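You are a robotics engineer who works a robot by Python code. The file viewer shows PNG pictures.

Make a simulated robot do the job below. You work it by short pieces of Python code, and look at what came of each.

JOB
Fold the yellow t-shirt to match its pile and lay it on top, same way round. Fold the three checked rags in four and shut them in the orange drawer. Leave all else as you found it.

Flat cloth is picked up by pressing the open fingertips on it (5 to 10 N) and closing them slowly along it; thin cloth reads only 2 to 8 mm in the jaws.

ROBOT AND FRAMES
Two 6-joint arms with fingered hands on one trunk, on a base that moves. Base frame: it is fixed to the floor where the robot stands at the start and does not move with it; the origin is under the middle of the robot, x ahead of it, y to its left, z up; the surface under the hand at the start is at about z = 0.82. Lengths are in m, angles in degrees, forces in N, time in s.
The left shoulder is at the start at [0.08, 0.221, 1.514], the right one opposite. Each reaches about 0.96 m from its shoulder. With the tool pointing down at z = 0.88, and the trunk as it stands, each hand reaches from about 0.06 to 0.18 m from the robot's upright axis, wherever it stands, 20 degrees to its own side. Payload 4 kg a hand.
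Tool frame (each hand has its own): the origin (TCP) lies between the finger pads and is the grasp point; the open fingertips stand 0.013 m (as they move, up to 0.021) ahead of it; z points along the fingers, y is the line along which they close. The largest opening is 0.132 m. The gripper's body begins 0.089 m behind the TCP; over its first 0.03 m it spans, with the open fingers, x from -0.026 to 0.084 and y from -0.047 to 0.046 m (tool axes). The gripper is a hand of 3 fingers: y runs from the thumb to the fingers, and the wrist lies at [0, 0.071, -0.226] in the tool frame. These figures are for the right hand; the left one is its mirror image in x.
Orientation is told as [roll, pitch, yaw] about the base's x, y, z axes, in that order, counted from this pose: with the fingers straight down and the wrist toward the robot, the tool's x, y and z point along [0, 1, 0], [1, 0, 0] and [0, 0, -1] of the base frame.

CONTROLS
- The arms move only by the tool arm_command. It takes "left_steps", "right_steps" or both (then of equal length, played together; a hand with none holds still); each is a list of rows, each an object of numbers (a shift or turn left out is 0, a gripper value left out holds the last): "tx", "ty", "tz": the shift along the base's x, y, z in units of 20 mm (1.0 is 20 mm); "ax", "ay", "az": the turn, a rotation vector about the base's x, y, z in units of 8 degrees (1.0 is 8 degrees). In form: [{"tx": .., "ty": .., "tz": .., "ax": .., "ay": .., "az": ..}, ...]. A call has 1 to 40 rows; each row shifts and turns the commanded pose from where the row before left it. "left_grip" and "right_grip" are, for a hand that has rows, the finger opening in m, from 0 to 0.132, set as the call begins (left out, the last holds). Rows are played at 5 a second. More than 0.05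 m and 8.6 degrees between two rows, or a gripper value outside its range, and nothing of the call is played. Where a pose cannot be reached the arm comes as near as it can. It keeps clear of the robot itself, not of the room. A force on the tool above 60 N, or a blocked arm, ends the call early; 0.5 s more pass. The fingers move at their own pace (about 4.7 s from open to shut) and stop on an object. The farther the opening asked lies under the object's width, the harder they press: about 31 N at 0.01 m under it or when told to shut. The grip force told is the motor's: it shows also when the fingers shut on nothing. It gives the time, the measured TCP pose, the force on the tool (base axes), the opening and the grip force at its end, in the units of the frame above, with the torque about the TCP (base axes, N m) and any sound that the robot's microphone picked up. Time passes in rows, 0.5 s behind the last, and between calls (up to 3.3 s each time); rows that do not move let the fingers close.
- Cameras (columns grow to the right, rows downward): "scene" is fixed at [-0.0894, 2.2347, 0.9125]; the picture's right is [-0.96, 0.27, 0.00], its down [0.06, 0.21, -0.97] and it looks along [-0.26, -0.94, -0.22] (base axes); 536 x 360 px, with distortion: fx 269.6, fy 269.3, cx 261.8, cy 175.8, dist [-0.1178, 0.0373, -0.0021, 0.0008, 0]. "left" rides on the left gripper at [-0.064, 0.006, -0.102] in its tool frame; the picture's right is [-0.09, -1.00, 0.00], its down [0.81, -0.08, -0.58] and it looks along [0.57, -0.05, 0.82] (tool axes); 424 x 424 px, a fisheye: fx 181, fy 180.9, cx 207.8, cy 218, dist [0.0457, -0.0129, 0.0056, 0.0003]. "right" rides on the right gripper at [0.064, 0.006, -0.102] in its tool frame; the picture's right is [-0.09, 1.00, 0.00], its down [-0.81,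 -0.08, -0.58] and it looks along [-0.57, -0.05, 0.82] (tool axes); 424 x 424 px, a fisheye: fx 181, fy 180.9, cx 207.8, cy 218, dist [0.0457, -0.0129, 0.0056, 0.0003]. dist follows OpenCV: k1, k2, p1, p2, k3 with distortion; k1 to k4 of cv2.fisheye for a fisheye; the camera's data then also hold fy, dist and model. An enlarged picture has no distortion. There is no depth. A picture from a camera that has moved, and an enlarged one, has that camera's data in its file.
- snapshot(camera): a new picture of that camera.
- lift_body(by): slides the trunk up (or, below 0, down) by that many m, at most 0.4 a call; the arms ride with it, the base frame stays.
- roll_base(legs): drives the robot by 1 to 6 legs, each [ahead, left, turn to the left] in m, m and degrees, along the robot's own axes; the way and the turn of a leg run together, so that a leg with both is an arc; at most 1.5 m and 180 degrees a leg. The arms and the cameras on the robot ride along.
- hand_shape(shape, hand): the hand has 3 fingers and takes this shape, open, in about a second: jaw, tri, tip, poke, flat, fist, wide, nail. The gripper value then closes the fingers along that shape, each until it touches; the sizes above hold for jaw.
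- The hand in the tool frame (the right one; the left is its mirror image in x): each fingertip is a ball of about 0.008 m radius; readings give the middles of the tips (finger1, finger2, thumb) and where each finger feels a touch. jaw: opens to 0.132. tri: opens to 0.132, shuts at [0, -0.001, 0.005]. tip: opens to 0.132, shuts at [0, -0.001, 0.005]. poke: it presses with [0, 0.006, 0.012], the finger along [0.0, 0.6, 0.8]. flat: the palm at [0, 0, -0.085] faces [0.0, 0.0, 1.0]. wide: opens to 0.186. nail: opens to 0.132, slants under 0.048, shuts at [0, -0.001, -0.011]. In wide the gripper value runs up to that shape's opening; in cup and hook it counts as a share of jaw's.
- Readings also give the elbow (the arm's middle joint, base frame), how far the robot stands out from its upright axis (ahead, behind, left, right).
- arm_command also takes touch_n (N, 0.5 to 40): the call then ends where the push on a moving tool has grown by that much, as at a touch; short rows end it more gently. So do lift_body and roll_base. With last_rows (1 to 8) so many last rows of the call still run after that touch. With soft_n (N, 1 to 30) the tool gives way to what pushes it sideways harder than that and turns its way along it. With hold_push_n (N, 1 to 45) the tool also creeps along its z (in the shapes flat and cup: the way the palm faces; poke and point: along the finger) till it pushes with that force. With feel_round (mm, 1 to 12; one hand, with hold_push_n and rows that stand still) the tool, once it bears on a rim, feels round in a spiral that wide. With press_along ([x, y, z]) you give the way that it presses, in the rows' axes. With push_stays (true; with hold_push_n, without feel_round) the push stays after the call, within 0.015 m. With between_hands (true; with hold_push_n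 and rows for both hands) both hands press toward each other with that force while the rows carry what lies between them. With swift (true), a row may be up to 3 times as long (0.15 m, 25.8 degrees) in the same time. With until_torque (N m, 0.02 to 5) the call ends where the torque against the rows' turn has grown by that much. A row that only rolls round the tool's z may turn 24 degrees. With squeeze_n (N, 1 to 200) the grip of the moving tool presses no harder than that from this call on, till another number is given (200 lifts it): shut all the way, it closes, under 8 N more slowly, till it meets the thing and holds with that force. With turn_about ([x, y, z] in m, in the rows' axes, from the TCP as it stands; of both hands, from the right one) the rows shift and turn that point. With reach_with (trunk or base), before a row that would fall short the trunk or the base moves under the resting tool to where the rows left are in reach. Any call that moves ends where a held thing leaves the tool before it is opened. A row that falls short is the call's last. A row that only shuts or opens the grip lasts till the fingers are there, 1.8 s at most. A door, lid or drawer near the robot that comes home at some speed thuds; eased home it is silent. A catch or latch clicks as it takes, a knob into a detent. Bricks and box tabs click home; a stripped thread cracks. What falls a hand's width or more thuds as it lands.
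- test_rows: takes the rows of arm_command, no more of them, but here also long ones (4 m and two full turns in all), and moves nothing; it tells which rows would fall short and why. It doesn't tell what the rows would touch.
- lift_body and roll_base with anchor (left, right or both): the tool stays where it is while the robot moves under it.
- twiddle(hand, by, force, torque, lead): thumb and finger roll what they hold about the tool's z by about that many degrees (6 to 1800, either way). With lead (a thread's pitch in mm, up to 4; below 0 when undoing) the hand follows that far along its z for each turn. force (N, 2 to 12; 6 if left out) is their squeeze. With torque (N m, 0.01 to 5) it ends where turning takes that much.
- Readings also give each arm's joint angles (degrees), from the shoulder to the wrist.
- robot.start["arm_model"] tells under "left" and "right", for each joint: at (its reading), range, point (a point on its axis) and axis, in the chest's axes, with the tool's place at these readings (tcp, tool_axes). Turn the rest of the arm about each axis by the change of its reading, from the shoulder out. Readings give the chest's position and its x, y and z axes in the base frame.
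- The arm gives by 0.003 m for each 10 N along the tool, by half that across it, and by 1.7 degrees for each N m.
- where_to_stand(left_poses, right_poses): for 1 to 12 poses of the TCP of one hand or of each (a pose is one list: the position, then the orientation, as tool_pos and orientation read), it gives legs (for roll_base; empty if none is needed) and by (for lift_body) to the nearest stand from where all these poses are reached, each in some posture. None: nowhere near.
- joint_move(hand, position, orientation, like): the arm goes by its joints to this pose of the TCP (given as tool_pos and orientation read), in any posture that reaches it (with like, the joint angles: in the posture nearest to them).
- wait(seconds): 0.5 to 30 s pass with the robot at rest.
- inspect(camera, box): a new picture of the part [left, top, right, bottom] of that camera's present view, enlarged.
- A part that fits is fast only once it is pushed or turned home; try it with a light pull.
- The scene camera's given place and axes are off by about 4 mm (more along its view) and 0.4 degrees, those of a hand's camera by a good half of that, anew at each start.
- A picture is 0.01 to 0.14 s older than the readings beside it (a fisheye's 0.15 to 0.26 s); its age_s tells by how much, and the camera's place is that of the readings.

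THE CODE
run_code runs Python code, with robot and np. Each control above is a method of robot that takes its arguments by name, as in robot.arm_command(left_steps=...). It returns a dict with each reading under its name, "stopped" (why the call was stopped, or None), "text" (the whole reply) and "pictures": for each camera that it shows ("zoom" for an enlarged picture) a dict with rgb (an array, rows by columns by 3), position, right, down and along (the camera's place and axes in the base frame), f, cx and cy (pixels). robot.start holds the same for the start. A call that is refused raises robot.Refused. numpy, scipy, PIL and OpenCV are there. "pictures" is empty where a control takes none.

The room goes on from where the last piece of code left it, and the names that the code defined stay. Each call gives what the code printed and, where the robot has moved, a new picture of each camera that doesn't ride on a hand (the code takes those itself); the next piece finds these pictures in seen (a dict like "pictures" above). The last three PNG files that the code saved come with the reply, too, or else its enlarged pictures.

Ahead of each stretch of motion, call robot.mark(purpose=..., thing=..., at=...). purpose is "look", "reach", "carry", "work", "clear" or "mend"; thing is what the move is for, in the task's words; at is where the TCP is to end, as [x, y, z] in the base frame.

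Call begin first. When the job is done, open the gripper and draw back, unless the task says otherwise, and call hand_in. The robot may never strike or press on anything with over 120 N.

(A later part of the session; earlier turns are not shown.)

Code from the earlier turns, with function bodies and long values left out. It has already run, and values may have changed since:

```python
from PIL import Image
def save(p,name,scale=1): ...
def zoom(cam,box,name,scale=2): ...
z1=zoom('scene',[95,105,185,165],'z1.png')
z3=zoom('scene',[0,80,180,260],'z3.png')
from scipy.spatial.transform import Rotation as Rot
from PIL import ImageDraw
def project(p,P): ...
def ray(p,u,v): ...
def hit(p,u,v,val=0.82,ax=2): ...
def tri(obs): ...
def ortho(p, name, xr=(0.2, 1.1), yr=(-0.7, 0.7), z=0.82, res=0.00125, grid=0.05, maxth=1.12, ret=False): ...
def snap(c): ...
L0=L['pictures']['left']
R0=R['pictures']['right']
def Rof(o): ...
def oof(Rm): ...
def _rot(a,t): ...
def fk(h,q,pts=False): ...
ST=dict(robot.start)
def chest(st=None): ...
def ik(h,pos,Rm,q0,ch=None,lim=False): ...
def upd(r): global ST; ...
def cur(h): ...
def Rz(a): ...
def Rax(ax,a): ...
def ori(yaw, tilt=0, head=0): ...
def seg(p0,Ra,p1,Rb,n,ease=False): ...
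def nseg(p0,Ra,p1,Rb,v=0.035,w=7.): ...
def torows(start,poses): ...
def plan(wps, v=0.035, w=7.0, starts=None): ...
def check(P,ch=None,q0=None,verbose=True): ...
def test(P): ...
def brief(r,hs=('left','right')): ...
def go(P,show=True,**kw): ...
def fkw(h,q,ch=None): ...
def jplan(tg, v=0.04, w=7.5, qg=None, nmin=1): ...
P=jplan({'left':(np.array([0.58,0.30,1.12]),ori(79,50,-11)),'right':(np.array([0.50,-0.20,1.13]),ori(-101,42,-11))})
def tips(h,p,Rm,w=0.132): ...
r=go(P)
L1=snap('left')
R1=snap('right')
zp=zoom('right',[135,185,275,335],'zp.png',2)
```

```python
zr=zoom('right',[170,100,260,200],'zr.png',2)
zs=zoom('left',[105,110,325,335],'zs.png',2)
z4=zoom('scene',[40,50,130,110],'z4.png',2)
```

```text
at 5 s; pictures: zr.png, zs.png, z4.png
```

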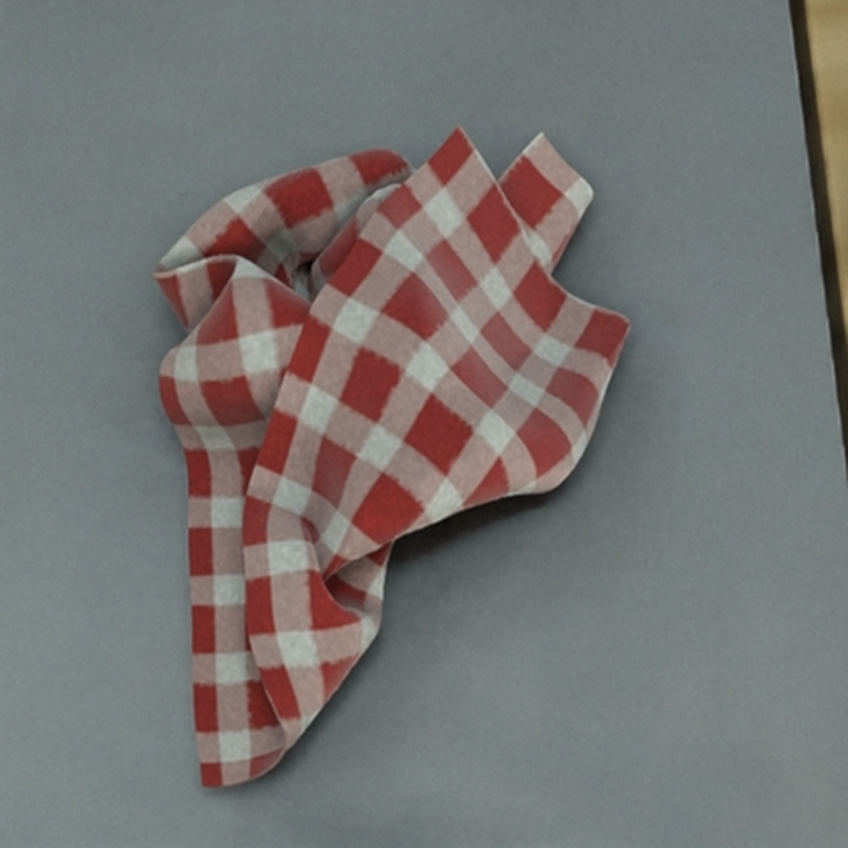

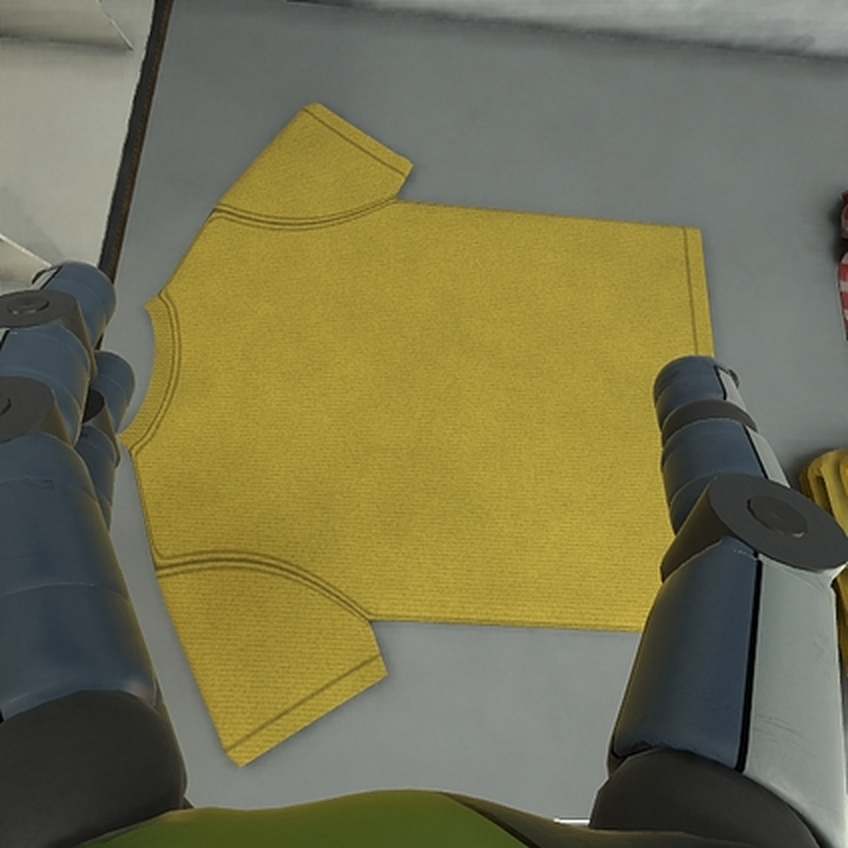

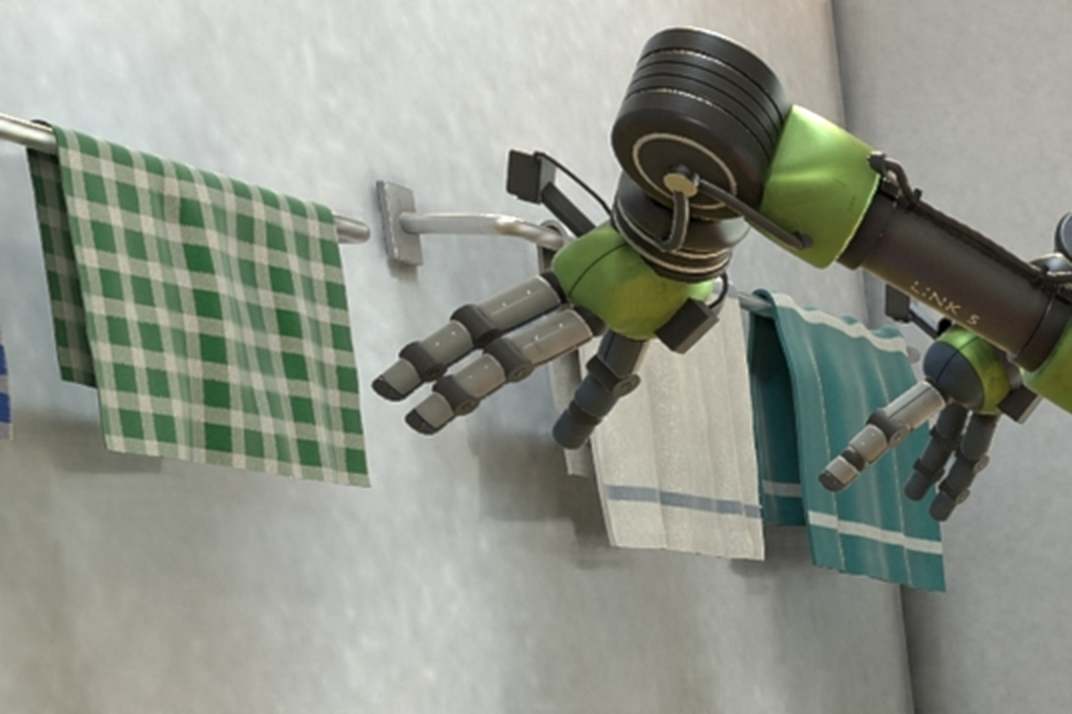

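```python
zs2=zoom('right',[20,130,150,310],'zs2.png',2)
def S(u,v,s=2): return ((u+0.5)/s-0.5,(v+0.5)/s-0.5)
pts={'farhem':(701,229),'farpit':(398,199),'farsl_lo':(413,164),'farsl_top':(317,102),'farsh':(214,206),'farneck':(145,304),'nearneck':(120,438),'nearsh':(157,571),'nearsl_top':(240,767),'nearsl_lo':(387,675),'nearpit':(371,621)}
HD=-10.9
Rc=Rz(HD)
def W(u,v,z=0.82): return Rc@np.array([u,v,z])
def U(p): return Rc.T@np.array(p)
for k,(a,b) in pts.items(): print(k,U(hit(zs,*S(a,b),0.822)))
print('edge',U(hit(L0,*S(497,286))),U(hit(L0,*S(580,60))),U(hit(R0,*S(33,265))),U(hit(R0,*S(78,420))))
print('hem R0',U(hit(R0,*S(150,277),0.822)),U(hit(R0,*S(706,334),0.822)))
print('hem R1',U(hit(R1,*S(275,557),0.822)),U(hit(R1,*S(273,293),0.822)))
print(tri([(R0,*S(706,334)),(R1,*S(273,293)),(zs,*S(701,229))]))
print(tri([(R0,*S(150,277)),(R1,*S(275,557))]))
```

```text
farhem [0.775 0.094 0.822]
farpit [0.776 0.387 0.822]
farsl_lo [0.816 0.374 0.822]
farsl_top [0.876 0.47  0.822]
farsh [0.751 0.551 0.822]
farneck [0.652 0.595 0.822]
nearneck [0.537 0.594 0.822]
nearsh [0.439 0.55  0.822]
nearsl_top [0.314 0.473 0.822]
nearsl_lo [0.376 0.374 0.822]
nearpit [0.412 0.388 0.822]
edge [0.286 0.63  0.82 ] [0.285 0.492 0.82 ] [0.289 0.122 0.82 ] [ 0.287 -0.017  0.82 ]
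hem R0 [0.413 0.1   0.822] [0.775 0.101 0.822]
hem R1 [0.416 0.102 0.822] [0.777 0.101 0.822]
(array([ 0.777, -0.048,  0.827]), [0.002232431395020031, 0.0018658398708630488, 0.0015731377830593262])
(array([0.428, 0.02 , 0.827]), [0.0005686069209594398, 0.0005683389622729984])
at 5 s; pictures: zs2.png
```

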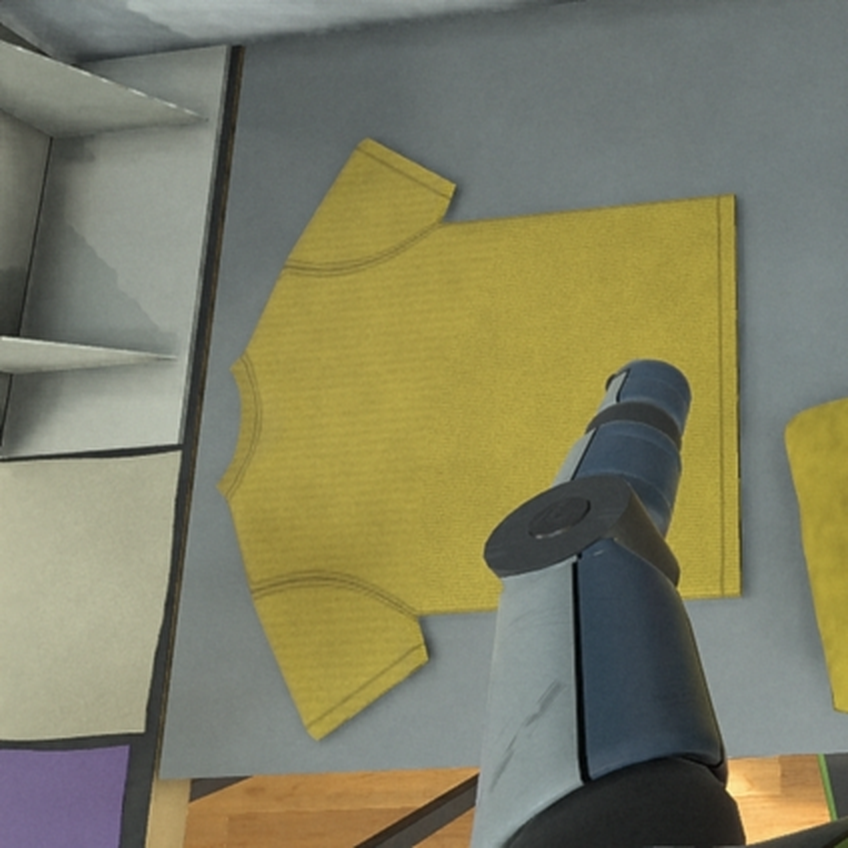

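```python
a=zoom('right',[115,245,160,290],'a.png',2)
b=zoom('scene',[70,120,130,145],'b.png',2)
c=zoom('left',[320,215,400,325],'c.png',2)
```

```text
at 5 s; pictures: a.png, b.png, c.png
```

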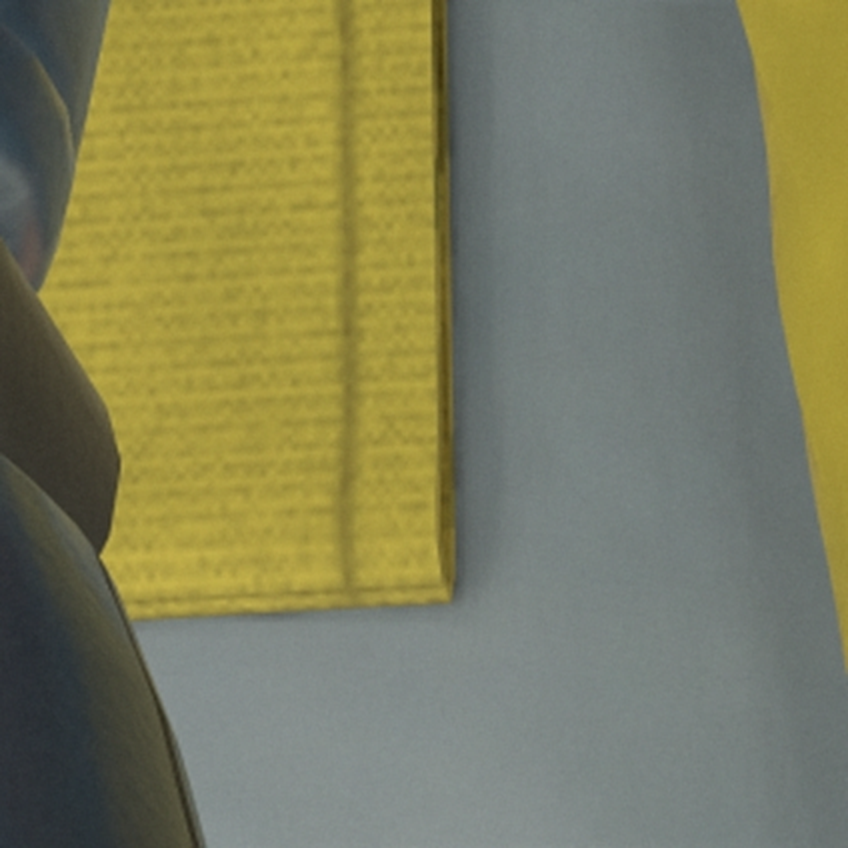

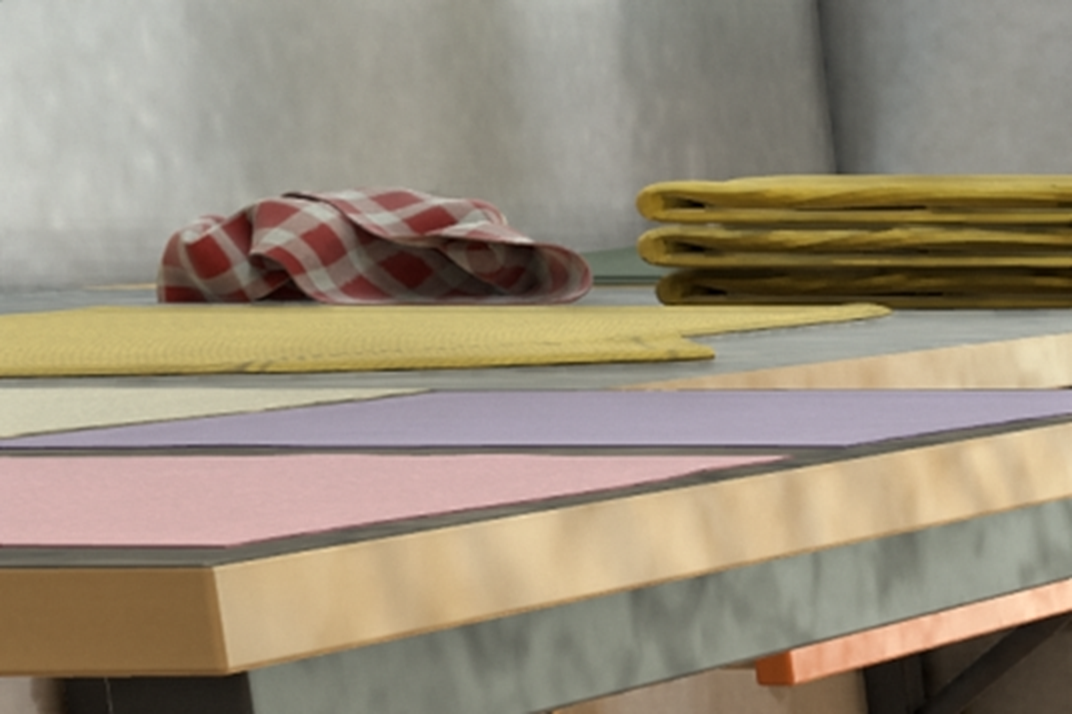

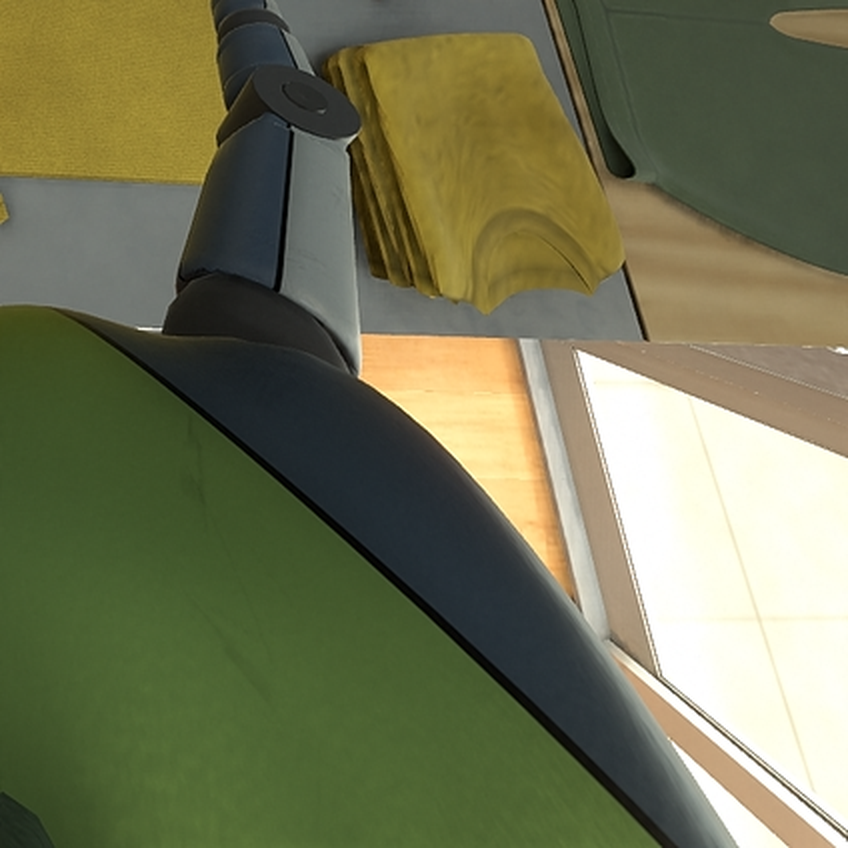

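```python
def O(yaw,tilt=0,head=0): return ori(yaw+HD,tilt,head+HD)   # in counter axes
def chs(ub,vb,zc,hd=0): return (W(ub+0.003,vb,zc),Rz(HD+hd))
def ikfree(h,p,Rm,ch,seeds=None):
    best=None
    sg=1 if h=='left' else -1
    for q in seeds or [[10,30,0,80,sg*60,-70,sg*120],[10,30,0,80,sg*20,-50,sg*160],[10,30,0,80,-sg*50,-70,-sg*130],[10,40,0,50,0,-110,0]]:
        for s2 in (1,):
            qq,e,mg=ik(h,p,Rm,q,ch)
            if e<1e-3 and (best is None or mg>best[1]): best=(qq,mg)
    return best
def pathmarg(h,poses,ch,q=None):
    if q is None:
        b=ikfree(h,*poses[0],ch)
        if b is None: return -99,None
        q=b[0]
    m=99;Q=[]
    for p,Rm in poses:
        q,e,mg=ik(h,p,Rm,q,ch);m=min(m,mg if e<1e-3 else -99);Q.append(q)
    return m,np.array(Q)
def arc(u0,u1,v,h,yaw,t0,t1,n=6,z0=0.83,z1=0.845):
    out=[]
    for s in np.linspace(0,1,n+1):
        a=np.pi*s;out.append((W(u0+(u1-u0)*(1-np.cos(a))/2,v,z0+(z1-z0)*s+h*np.sin(a)),O(yaw,t0+(t1-t0)*s)))
    return out
print(U(hit(z3,835/2,60/2,0.0,1)),U(hit(z3,890/2,60/2,0.0,1)))
for ub in (0.0,0.08):
  for vb in (0.22,0.30):
    for zc in (1.30,1.40,1.50):
        ch=chs(ub,vb,zc);o=[]
        for yl in (140,160):
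            o.append([int(pathmarg('left',arc(0.35,0.62,0.465,0.11,yl,0,-35),ch)[0]),int(pathmarg('left',arc(0.84,0.57,0.465,0.11,yl,0,35),ch)[0])])
        for yr in (-140,-160,150):
            o.append([int(pathmarg('right',arc(0.44,0.54,0.125,0.05,yr,0,-35),ch)[0]),int(pathmarg('right',arc(0.75,0.65,0.125,0.05,yr,0,35),ch)[0])])
        print(ub,vb,zc,o)
```

```text
[-0.072 -0.014  1.108] [-0.183 -0.035  1.111]
0.0 0.22 1.3 [[-5, -99], [-2, -99], [7, 26], [-7, 0], [1, 40]]
0.0 0.22 1.4 [[7, -99], [10, -99], [13, 28], [-7, -1], [15, 17]]
0.0 0.22 1.5 [[-99, -99], [-99, -99], [19, -99], [-7, -99], [27, -99]]
0.0 0.3 1.3 [[-2, -99], [-1, -99], [4, 33], [0, 11], [3, 32]]
0.0 0.3 1.4 [[11, -99], [1, -99], [18, 32], [4, 15], [17, 33]]
0.0 0.3 1.5 [[-99, -99], [-99, -99], [28, -99], [7, -99], [28, -99]]
0.08 0.22 1.3 [[-10, 15], [-7, 14], [3, 22], [-6, -5], [-4, 33]]
0.08 0.22 1.4 [[4, 17], [9, 21], [10, 28], [-9, -13], [10, 46]]
0.08 0.22 1.5 [[19, -99], [14, -99], [16, 36], [-13, -84], [25, 29]]
0.08 0.3 1.3 [[-6, 14], [-5, 7], [0, 27], [0, 9], [-2, 29]]
0.08 0.3 1.4 [[9, 23], [0, 10], [14, 37], [2, 13], [12, 36]]
0.08 0.3 1.5 [[22, -99], [2, -99], [26, 39], [6, 19], [28, 39]]
at 5 s; pictures: none, as the robot has not moved
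```

```python
S0=robot.start['pictures']['scene']
print('leg',U(hit(S0,147,267,0.0)),U(hit(z3,700/2,714/2,0.6,1)))
X,e=tri([(L1,*S(33,316)),(z3,*S(250,28))]);print('sign top near',U(X),e)
X,e=tri([(L1,*S(108,414)),(z3,*S(196,228))]);print('sign foot near',U(X),e)
print('base',U(hit(z3,720/2,585/2,0.03)),U(hit(z3,790/2,595/2,0.03)),U(hit(z3,940/2,560/2,0.03)))
```

```text
leg [0.087 0.681 0.   ] [ 0.096  0.629 -0.022]
sign top near [0.58  0.674 1.085] [0.0006435954080020775, 0.0006435292356924493]
sign foot near [0.582 0.825 0.822] [0.0007726232917125362, 0.0007734306518325969]
base [0.187 0.22  0.03 ] [0.028 0.28  0.03 ] [-0.261  0.125  0.03 ]
at 5 s; pictures: none, as the robot has not moved
```

```python
for ub in (0.04,0.08):
  for vb in (0.26,0.29):
    for zc in (1.38,1.43):
        ch=chs(ub,vb,zc);o=[]
        for yl in (145,155):
            o.append([int(pathmarg('left',arc(0.36,0.61,0.455,0.11,yl,0,-30),ch)[0]),int(pathmarg('left',arc(0.83,0.58,0.455,0.11,yl,0,30),ch)[0])])
        for yr in (-145,-155):
            o.append([int(pathmarg('right',arc(0.44,0.54,0.13,0.04,yr,0,-30),ch)[0]),int(pathmarg('right',arc(0.75,0.65,0.13,0.04,yr,0,30),ch)[0])])
        print(ub,vb,zc,o)
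ch=chs(0.06,0.28,1.42)
print(pathmarg('left',arc(0.36,0.61,0.455,0.11,150,0,-30),ch)[1].round(0))
print(pathmarg('left',arc(0.83,0.58,0.455,0.11,150,0,30),ch)[1].round(0))
print(pathmarg('right',arc(0.44,0.54,0.13,0.04,-150,0,-30),ch)[1].round(0))
```

```text
0.04 0.26 1.38 [[8, -99], [8, -99], [11, 27], [2, 14]]
0.04 0.26 1.43 [[16, -99], [10, -99], [14, 30], [4, 16]]
0.04 0.29 1.38 [[10, -99], [4, -99], [14, 30], [6, 18]]
0.04 0.29 1.43 [[15, -99], [6, -99], [17, 34], [8, 20]]
0.08 0.26 1.38 [[7, 26], [6, 19], [10, 25], [1, 12]]
0.08 0.26 1.43 [[14, 18], [10, 22], [13, 28], [2, 15]]
0.08 0.29 1.38 [[7, 25], [4, 15], [13, 28], [5, 16]]
0.08 0.29 1.43 [[14, 18], [6, 17], [16, 32], [7, 19]]
[[ -3. -35.   0. 125.  21. -56. 147.]
 [ -3. -28.   0. 132.  18. -73. 153.]
 [ -2. -15.   0. 131.  18. -89. 158.]
 [ -1.  -1.   0. 121.  18. -98. 160.]
 [ -1.  10.   0. 105.  19. -98. 160.]
 [ -1.  18.   0.  86.  19. -93. 158.]
 [ -1.  24.   0.  68.  19. -86. 156.]]
Traceback (most recent call last):
  File "code16", line 13, in <module>
    print(pathmarg('left',arc(0.83,0.58,0.455,0.11,150,0,30),ch)[1].round(0))
          ^^^^^^^^^^^^^^^^^^^^^^^^^^^^^^^^^^^^^^^^^^^^^^^^^^^^^^^^^^^^^^^
AttributeError: 'NoneType' object has no attribute 'round'
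at 5 s; pictures: none, as the robot has not moved
```

```python
def robpose():
    x,y,a=ST['robot x, y, heading'];return np.array([x,y]),a
def leg_to(u,v,hd=0):
    p,a=robpose();t=W(u,v)[:2];dth=HD+hd-a
    d=Rz(-(a+dth/2))[:2,:2]@(t-p);th=np.radians(dth)
    if abs(th)>1e-3: d=d*(th/2)/np.sin(th/2)
    return [float(d[0]),float(d[1]),float(dth)]
def rel(pose,chto,chfrom=None):
    # the pose that, at the present stand, rides along to the given pose at stand chto
    c,C=chfrom or chest();c2,C2=chto;p,Rm=pose
    return c+C@C2.T@(np.array(p)-c2),C@C2.T@Rm
chA=chs(0.09,0.28,1.42)
tl=(W(0.355,0.457,0.90),O(152));tr=(W(0.445,0.132,0.90),O(-152))
P=jplan({'left':rel(tl,chA),'right':rel(tr,chA)},v=0.045,w=8)
check(P);test(P);print(leg_to(0.09,0.28))
for h in P: print(np.array([p for p,_ in P[h]])[::2])
```

```text
left n 14 min margin 7 at 13 end q [ -4. -42.   0. 140.  17. -62. 153.] elbow end [-0.142  0.235  1.209] elbow zmin 1.14
right n 14 min margin 9 at 13 end q [-11. -25.   0. 131.  12. -69. 162.] elbow end [-0.041 -0.245  1.157] elbow zmin 1.14
every row is in reach
left fingertips at the last pose, as now bent (base frame): [[0.204, 0.223, 0.989], [0.193, 0.202, 0.989], [0.33, 0.142, 0.99]]
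right fingertips at the last pose, as now bent (base frame): [[0.295, -0.193, 0.989], [0.284, -0.172, 0.989], [0.421, -0.112, 0.989]]
[0.11897157349658971, 0.2703588047191763, -10.8]
[[0.561 0.286 1.097]
 [0.519 0.261 1.056]
 [0.471 0.238 1.025]
 [0.421 0.219 1.004]
 [0.371 0.203 0.992]
 [0.324 0.19  0.987]
 [0.282 0.181 0.99 ]]
[[ 0.487 -0.199  1.118]
 [ 0.467 -0.193  1.092]
 [ 0.446 -0.186  1.07 ]
 [ 0.424 -0.179  1.049]
 [ 0.403 -0.17   1.031]
 [ 0.382 -0.161  1.015]
 [ 0.363 -0.152  1.   ]]
at 5 s; pictures: scene
```

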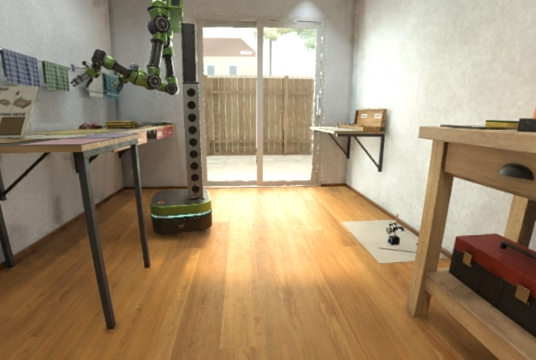

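```python
robot.mark(purpose='reach',thing='yellow t-shirt (near sleeve and hem corner)',at=[float(x) for x in tl[0]])
r=go(P,left_grip=0.034,right_grip=0.030)
r=upd(robot.roll_base(legs=[leg_to(0.09,0.28)]));brief(r);print(ST['robot x, y, heading'])
if not r['stopped']:
    r=upd(robot.lift_body(by=-0.094));brief(r)
print(ST['chest position'],ST['left_fingertips'],ST['right_fingertips'],U(cur('left')[0]),U(cur('right')[0]))
L2=snap('left');R2=snap('right');save(L2,'l.png',2);save(R2,'r.png',2)
```

```text
t 9.0 stopped: None
  left [0.2642, 0.1772, 0.9934] [-0.3, -0.2, 151.9] F [0.4, -0.2, -0.2] w 0.0335 g 0.1 q [-5.5, -41.8, 0.0, 139.8, 16.1, -61.3, 154.2]
  right [0.3545, -0.1472, 0.9943] [0.2, -0.4, -152.0] F [-0.1, 0.1, 0.1] w 0.0308 g 0.1 q [-11.1, -24.6, 0.0, 131.5, 11.3, -68.8, 162.6]
t 11.6 stopped: None
  left [0.4389, 0.3871, 0.9931] [-0.2, -0.2, 141.1] F [0.3, -0.2, 0.0] w 0.0335 g 0.0 q [-5.5, -41.8, 0.0, 139.8, 16.1, -61.3, 154.2]
  right [0.4672, 0.0514, 0.9942] [0.3, -0.4, -162.8] F [-0.2, -0.1, -0.1] w 0.0308 g 0.1 q [-11.1, -24.6, 0.0, 131.4, 11.3, -68.8, 162.6]
[0.1456, 0.265, -10.7]
t 13.3 stopped: None
  left [0.4379, 0.3859, 0.9001] [-0.3, -0.2, 141.1] F [0.0, 0.0, 0.2] w 0.0335 g 0.0 q [-5.5, -41.9, 0.0, 139.9, 16.1, -61.4, 154.2]
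  right [0.4662, 0.0502, 0.9006] [0.2, -0.4, -162.8] F [0.3, 0.1, 0.4] w 0.0308 g 0.1 q [-11.2, -24.6, 0.0, 131.5, 11.3, -68.8, 162.6]
[0.146, 0.2611, 1.4203] [[-0.0116, 0.0258, 0.005], [0.0121, 0.0253, 0.0053], [-0.0003, -0.0265, 0.0037]] [[0.0123, 0.0215, 0.0044], [-0.0121, 0.0223, 0.005], [0.0001, -0.0244, 0.0046]] [0.357 0.462 0.9  ] [0.448 0.137 0.901]
at 13 s; pictures: scene, l.png, r.png
```

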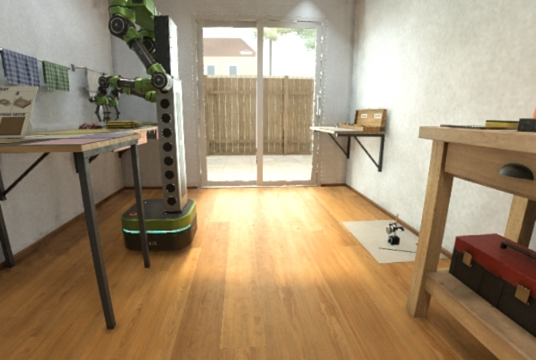

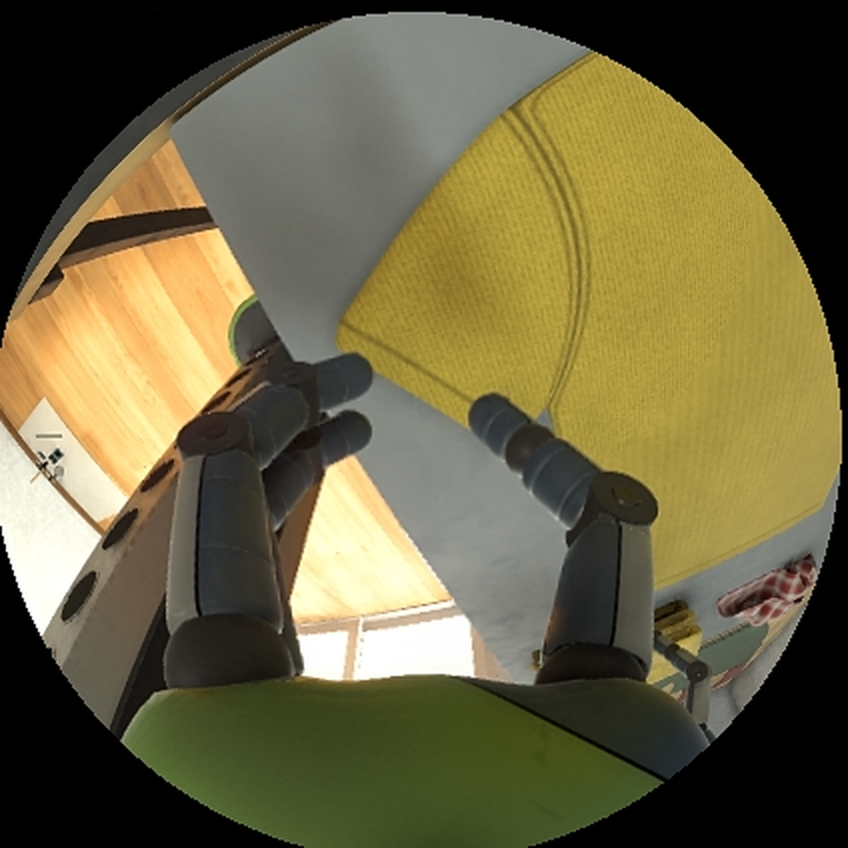

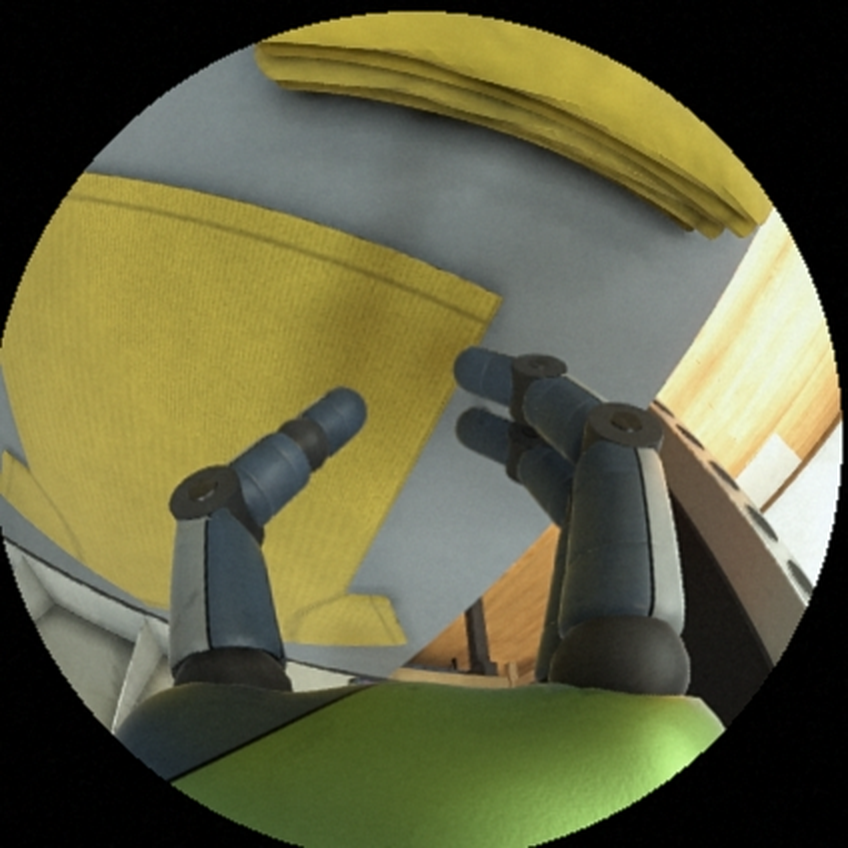

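```python
def cf(p):
    q=dict(p)
    for k in('position','right','down','along'): q[k]=Rc.T@np.asarray(p[k])
    return q
def top(p,name,ur,vr,z=0.825,res=None,marks=(),grid=0.05,lines=()):
    res=res or max(ur[1]-ur[0],vr[1]-vr[0])/850
    ortho(cf(p),name,xr=ur,yr=vr,z=z,res=res,grid=grid,maxth=1.1)
    I=Image.open(name);D=ImageDraw.Draw(I)
    for m in marks:
        c=(vr[1]-m[1])/res;r=(ur[1]-m[0])/res;k=0.008/res;D.ellipse([c-k,r-k,c+k,r+k],outline=(255,0,0))
    for ln in lines: D.line([((vr[1]-m[1])/res,(ur[1]-m[0])/res) for m in ln],fill=(255,0,255))
    I.save(name)
def tipsU(h,p,Rm,w): return [U(t) for t in tips(h,p,Rm,w)]
gl=(W(0.357,0.458,0.84),O(152));gr=(W(0.444,0.132,0.84),O(-152))
top(L2,'a.png',(0.27,0.57),(0.33,0.63),marks=tipsU('left',*gl,0.0335))
top(R2,'b.png',(0.33,0.63),(0.0,0.30),marks=tipsU('right',*gr,0.031))
print(tri([(L2,*S(338,321)),(zs,*S(240,767))]),tri([(R2,*S(503,297)),(R1,*S(275,557)),(R0,*S(150,277))]))
```

```text
(array([0.391, 0.412, 0.788]), [0.0052097687602394496, 0.00521005707448431]) (array([0.428, 0.019, 0.827]), [0.0018193357557482587, 0.000551450856802554, 0.0014897676498444742])
at 13 s; pictures: a.png, b.png
```

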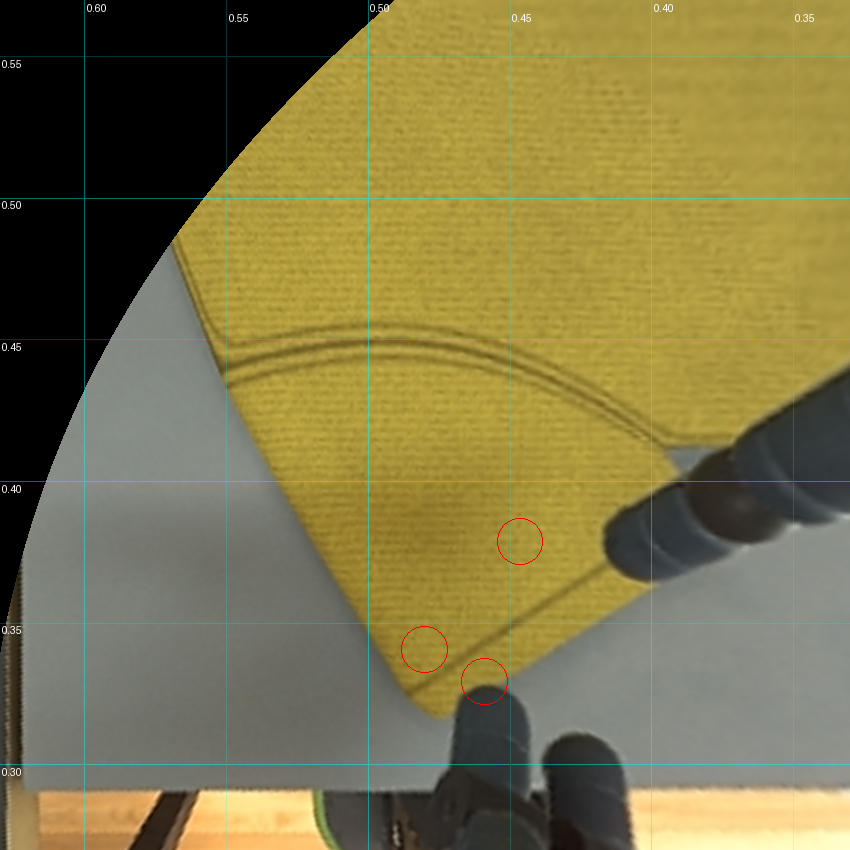

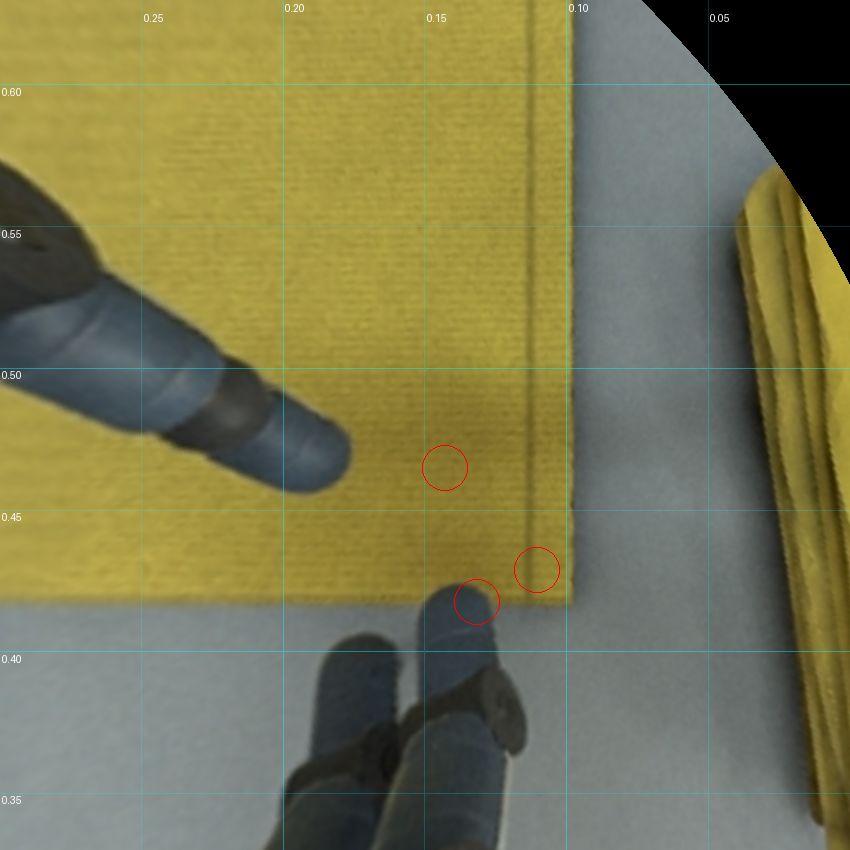

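```python
def still(hs,n): return {h+'_steps':[dict(tx=0.)]*n for h in hs}
def mk(purpose,thing,at): robot.mark(purpose=purpose,thing=thing,at=[float(x) for x in at])
def press(hs,f=6,n=4,**kw):
    r=upd(robot.arm_command(**still(hs,n),hold_push_n=f,**kw));brief(r,hs);return r
gl=(W(0.358,0.462,0.846),O(152));gr=(W(0.446,0.131,0.846),O(-152))
mk('reach','yellow t-shirt (near sleeve and hem corner)',gl[0])
r=go(plan({'left':[gl],'right':[gr]},v=0.02))
r=press(['left','right'],6,5)
print(r['text'])
L3=snap('left');R3=snap('right');save(L3,'l.png',2);save(R3,'r.png',2)
```

```text
t 14.8 stopped: None
  left [0.4387, 0.3856, 0.8454] [0.2, 0.0, 141.1] F [0.3, -0.8, 0.0] w 0.0335 g 0.0 q [-4.5, -41.2, 0.0, 130.5, 18.9, -53.3, 150.1]
  right [0.4628, 0.0444, 0.8457] [0.0, 0.3, -162.8] F [0.8, -0.1, 0.9] w 0.0308 g 0.0 q [-9.2, -26.4, 0.0, 123.3, 14.1, -58.9, 158.1]
t 16.3 stopped: None
  left [0.439, 0.3857, 0.8362] [0.2, 0.0, 141.1] F [0.0, -0.6, 3.8] w 0.0337 g 0.0 q [-4.5, -40.9, 0.0, 128.8, 19.2, -52.0, 149.5]
  right [0.4628, 0.0444, 0.8381] [0.0, 0.3, -162.8] F [0.4, -0.3, 0.6] w 0.0308 g 0.0 q [-9.2, -26.4, 0.0, 122.0, 14.2, -57.7, 157.7]
  | left_mean force: [0.21, -0.43, 0.71]
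  | right_mean force: [0.58, -0.28, 0.73]
clock: 16.3
left_tool_pos: [0.439, 0.3857, 0.8362]
left_orientation: [0.2, 0.0, 141.1]
left_force: [0.0, -0.6, 3.8]
left_mean force: [0.21, -0.43, 0.71]
left_torque: [0.16, 0.13, 0.01]
left_width: 0.0337
left_gripper_force: 0.0
left_shape: jaw
left_fingertips: [[-0.0116, 0.0258, 0.005], [0.0121, 0.0253, 0.0053], [-0.0003, -0.0265, 0.0037]]
left_joint angles: [-4.5, -40.9, 0.0, 128.8, 19.2, -52.0, 149.5]
left_elbow: [0.056, 0.52, 1.112]
right_tool_pos: [0.4628, 0.0444, 0.8381]
right_orientation: [0.0, 0.3, -162.8]
right_force: [0.4, -0.3, 0.6]
right_mean force: [0.58, -0.28, 0.73]
right_torque: [0.05, 0.07, 0.0]
right_width: 0.0308
right_gripper_force: 0.0
right_shape: jaw
right_fingertips: [[0.0123, 0.0215, 0.0044], [-0.0121, 0.0223, 0.005], [0.0001, -0.0244, 0.0046]]
right_joint angles: [-9.2, -26.4, 0.0, 122.0, 14.2, -57.7, 157.7]
right_elbow: [0.05, 0.033, 1.068]
left joints allow a turn about the tool's z of: [90.0, -10.0]
right joints allow a turn about the tool's z of: [10.0, -90.0]
trunk travel left (down, up): [-0.673, 0.167]
robot x, y, heading: [0.1455, 0.2649, -10.7]
stands out: [0.42, 0.29, 0.3, 0.3]
chest position: [0.1455, 0.2611, 1.4206]
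chest axes: [[0.9823, -0.1873, 0.0001], [0.1873, 0.9823, 0.0001], [-0.0002, 0.0, 1.0]]
at 16 s; pictures: scene, l.png, r.png
```

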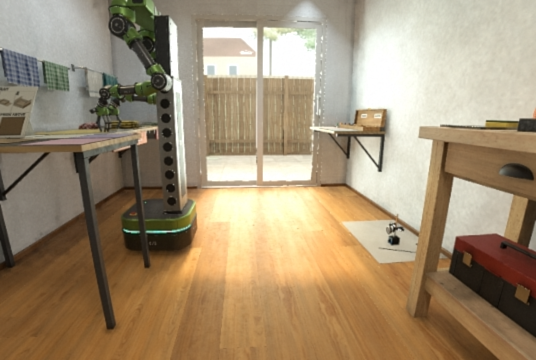

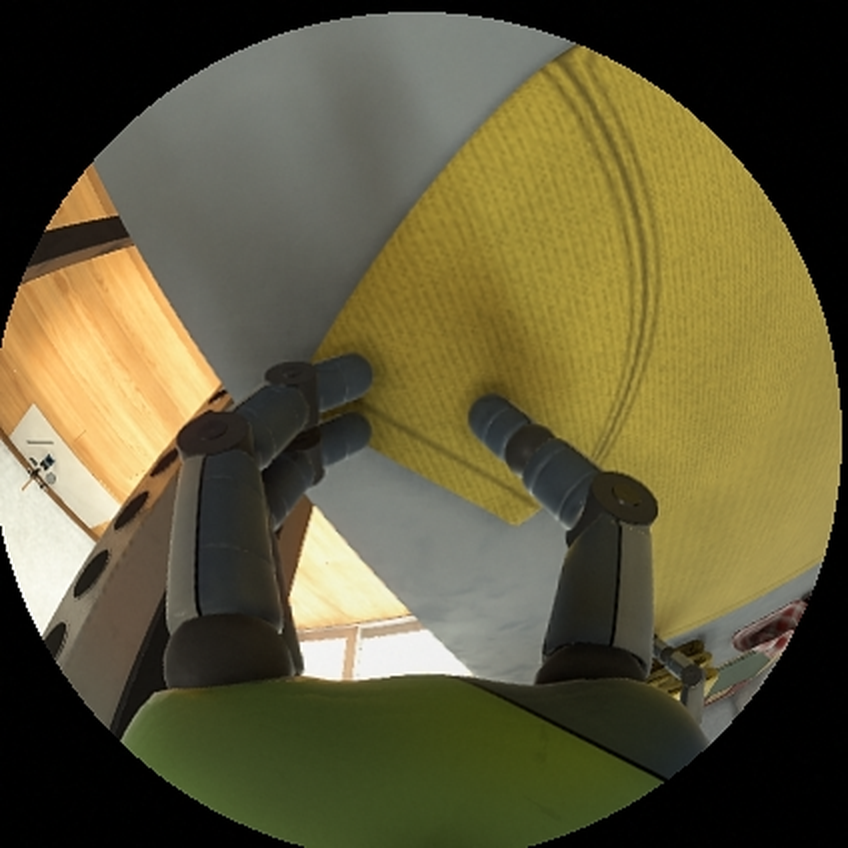

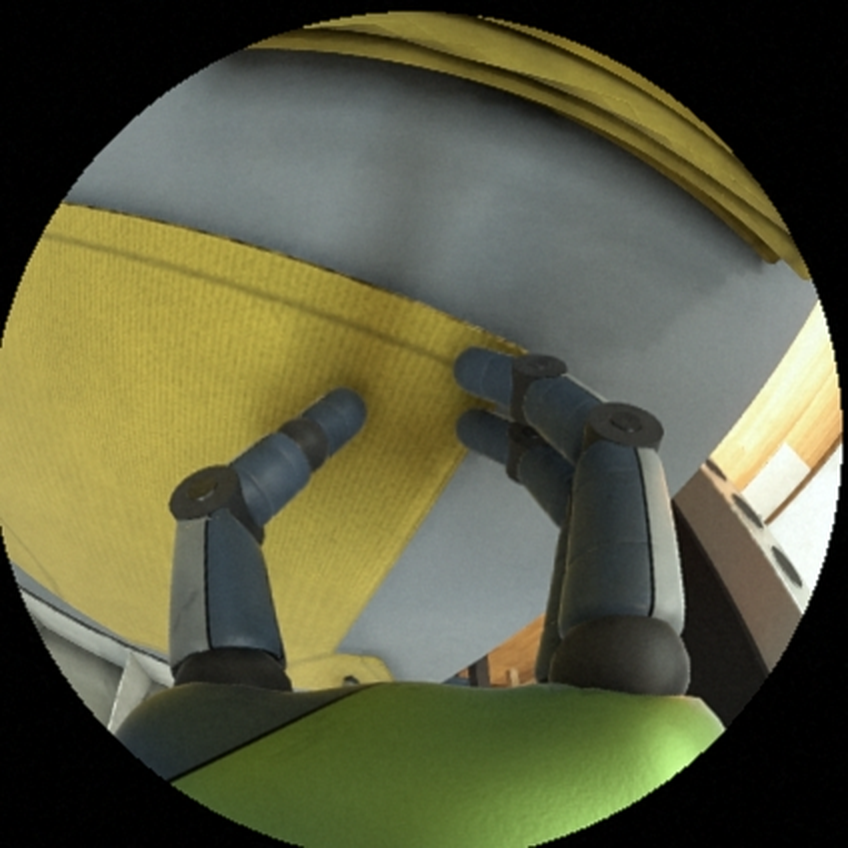

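```python
r=press(['left','right'],7,5)
def pinch(hs,f=7,keep='thumb',extra=3,**kw):
    rows={}
    n=int(np.ceil(max(ST[h+'_width'] for h in hs)/0.028/0.2))
    for h in hs:
        p,Rm=cur(h);w=ST[h+'_width']-0.006;k=keep[h] if isinstance(keep,dict) else keep
        d=Rm[:,1]*w/2*{'thumb':-1,'fingers':1,'none':0}[k];d[2]=0
        rows[h+'_steps']=[dict(tx=float(d[0]/n/0.02),ty=float(d[1]/n/0.02))]*n+[dict(tx=0.)]*extra
        rows[h+'_grip']=0.0
    r=upd(robot.arm_command(**rows,hold_push_n=f,**kw));brief(r,hs);return r
mk('work','yellow t-shirt (pinch near side)',cur('left')[0])
if min(ST['left_force'][2],ST['right_force'][2])>4:
    r=pinch(['left','right'])
    print(ST['left_fingertips'],ST['right_fingertips'])
a=zoom('left',[140,130,290,280],'a.png');b=zoom('right',[130,130,280,280],'b.png')
```

```text
t 17.6 stopped: None
  left [0.439, 0.3857, 0.8358] [0.2, 0.0, 141.1] F [0.0, -0.6, 5.4] w 0.035 g 0.0 q [-4.5, -40.9, 0.0, 128.7, 19.2, -51.9, 149.5]
  right [0.463, 0.0444, 0.8355] [0.1, 0.4, -162.8] F [-0.6, 0.0, 8.2] w 0.0303 g 0.1 q [-9.2, -26.3, 0.0, 121.5, 14.3, -57.2, 157.5]
  | left_mean force: [-0.27, -0.27, 5.9]
  | right_mean force: [-0.23, -0.1, 4.9]
t 20.4 stopped: None
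  left [0.4505, 0.3768, 0.836] [0.1, 0.1, 141.1] F [0.0, -1.0, 3.9] w 0.0 g 31.6 q [-6.8, -38.7, 0.0, 127.9, 17.3, -52.4, 152.8]
  right [0.4752, 0.0481, 0.8355] [0.0, 0.4, -162.8] F [-0.2, 0.2, 3.7] w 0.0002 g 31.9 q [-10.1, -24.5, 0.0, 120.3, 13.6, -57.6, 158.9]
  | left_mean force: [-0.32, -0.29, 7.24]
  | right_mean force: [-0.77, -0.12, 6.78]
[[-0.0125, 0.0045, 0.0051], [0.0119, 0.0033, 0.0055], [-0.0004, -0.007, 0.0038]] [[0.0124, 0.0041, 0.0048], [-0.0114, 0.0051, 0.0046], [0.0001, -0.0106, 0.0038]]
at 21 s; pictures: scene, a.png, b.png
```

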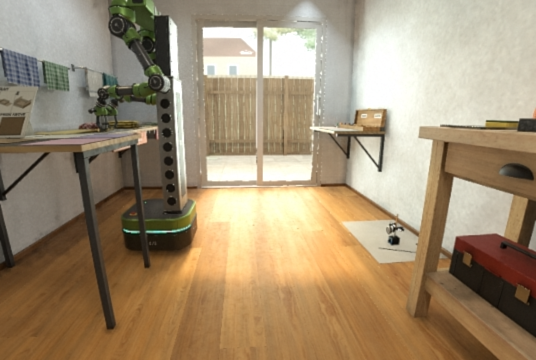

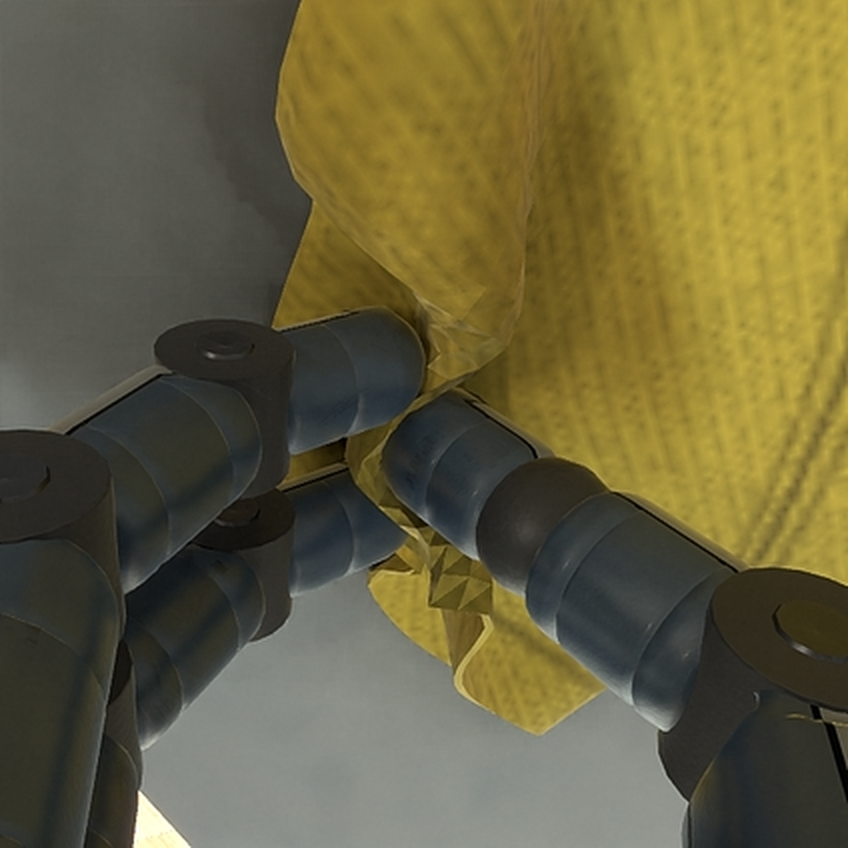

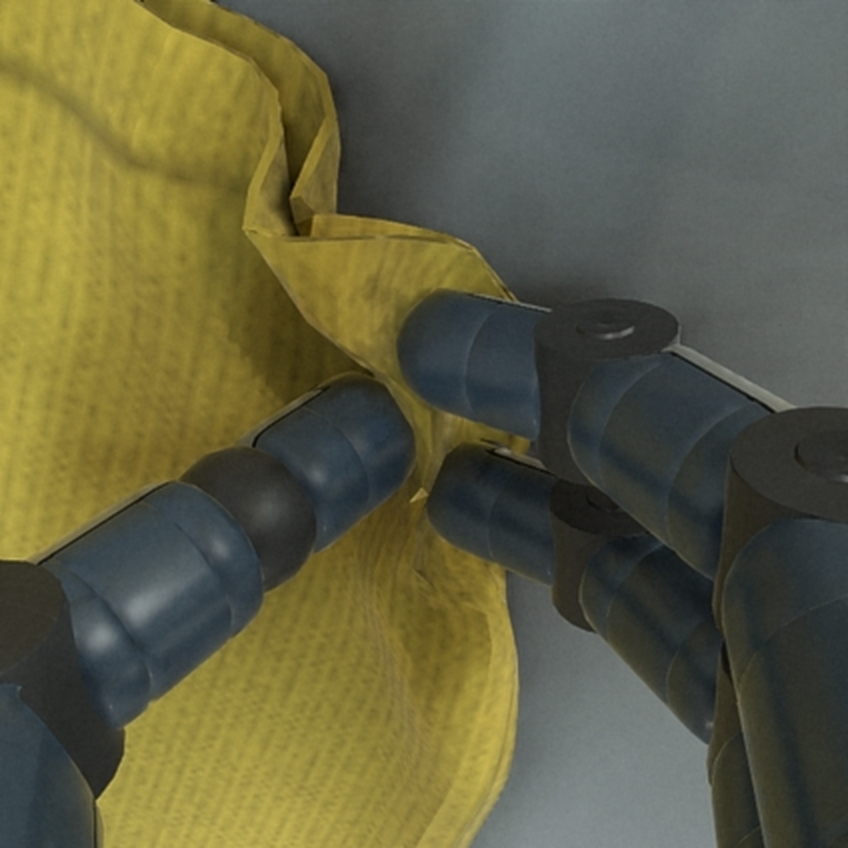

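```python
def foldarc(h,end,hgt,Rend,n,a0=0,a1=1):
    p0,Ra=cur(h);rv=Rot.from_matrix(Rend@Ra.T).as_rotvec();out=[]
    for s in np.linspace(0,1,n+1)[1:]:
        a=np.pi*s;k=(1-np.cos(a))/2
        p=p0+(end-p0)*k;p[2]+=hgt*np.sin(a)
        out.append((p,Rot.from_rotvec(rv*s).as_matrix()@Ra))
    return out
F={'left':foldarc('left',W(0.615,0.457,0.856),0.098,O(156,-30),20),'right':foldarc('right',W(0.533,0.137,0.854),0.026,O(-154,-30),20)}
check(F);test(F)
mk('work','yellow t-shirt (fold near side in)',F['left'][-1][0])
r=go({h:F[h][:10] for h in F})
L4=snap('left');R4=snap('right');save(L4,'l.png',2);save(R4,'r.png',2);b=zoom('scene',[50,90,140,150],'b.png')
```

```text
left n 20 min margin 7 at 9 end q [ -2.  19.   0.  78.  15. -89. 163.] elbow end [0.416 0.427 1.08 ] elbow zmin 1.04
right n 20 min margin 5 at 17 end q [ -6.   6.   0.  95.  15. -92. 166.] elbow end [0.258 0.021 1.052] elbow zmin 1.04
every row is in reach
left fingertips at the last pose, as now bent (base frame): [[0.691, 0.346, 0.85], [0.68, 0.325, 0.854], [0.693, 0.329, 0.848]]
right fingertips at the last pose, as now bent (base frame): [[0.546, 0.021, 0.847], [0.54, 0.044, 0.852], [0.557, 0.037, 0.843]]
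t 23.6 stopped: None
  left [0.5705, 0.3546, 0.9422] [6.6, -13.5, 142.5] F [0.3, -0.3, -0.2] w 0.0 g 30.8 q [-3.4, -6.0, 0.0, 125.2, 15.0, -96.0, 164.4]
  right [0.512, 0.0401, 0.8686] [-6.6, -13.5, -162.9] F [-0.1, 0.1, 0.0] w 0.0 g 30.9 q [-7.5, -8.7, 0.0, 115.0, 13.8, -82.8, 163.8]
at 24 s; pictures: scene, l.png, r.png, b.png
```

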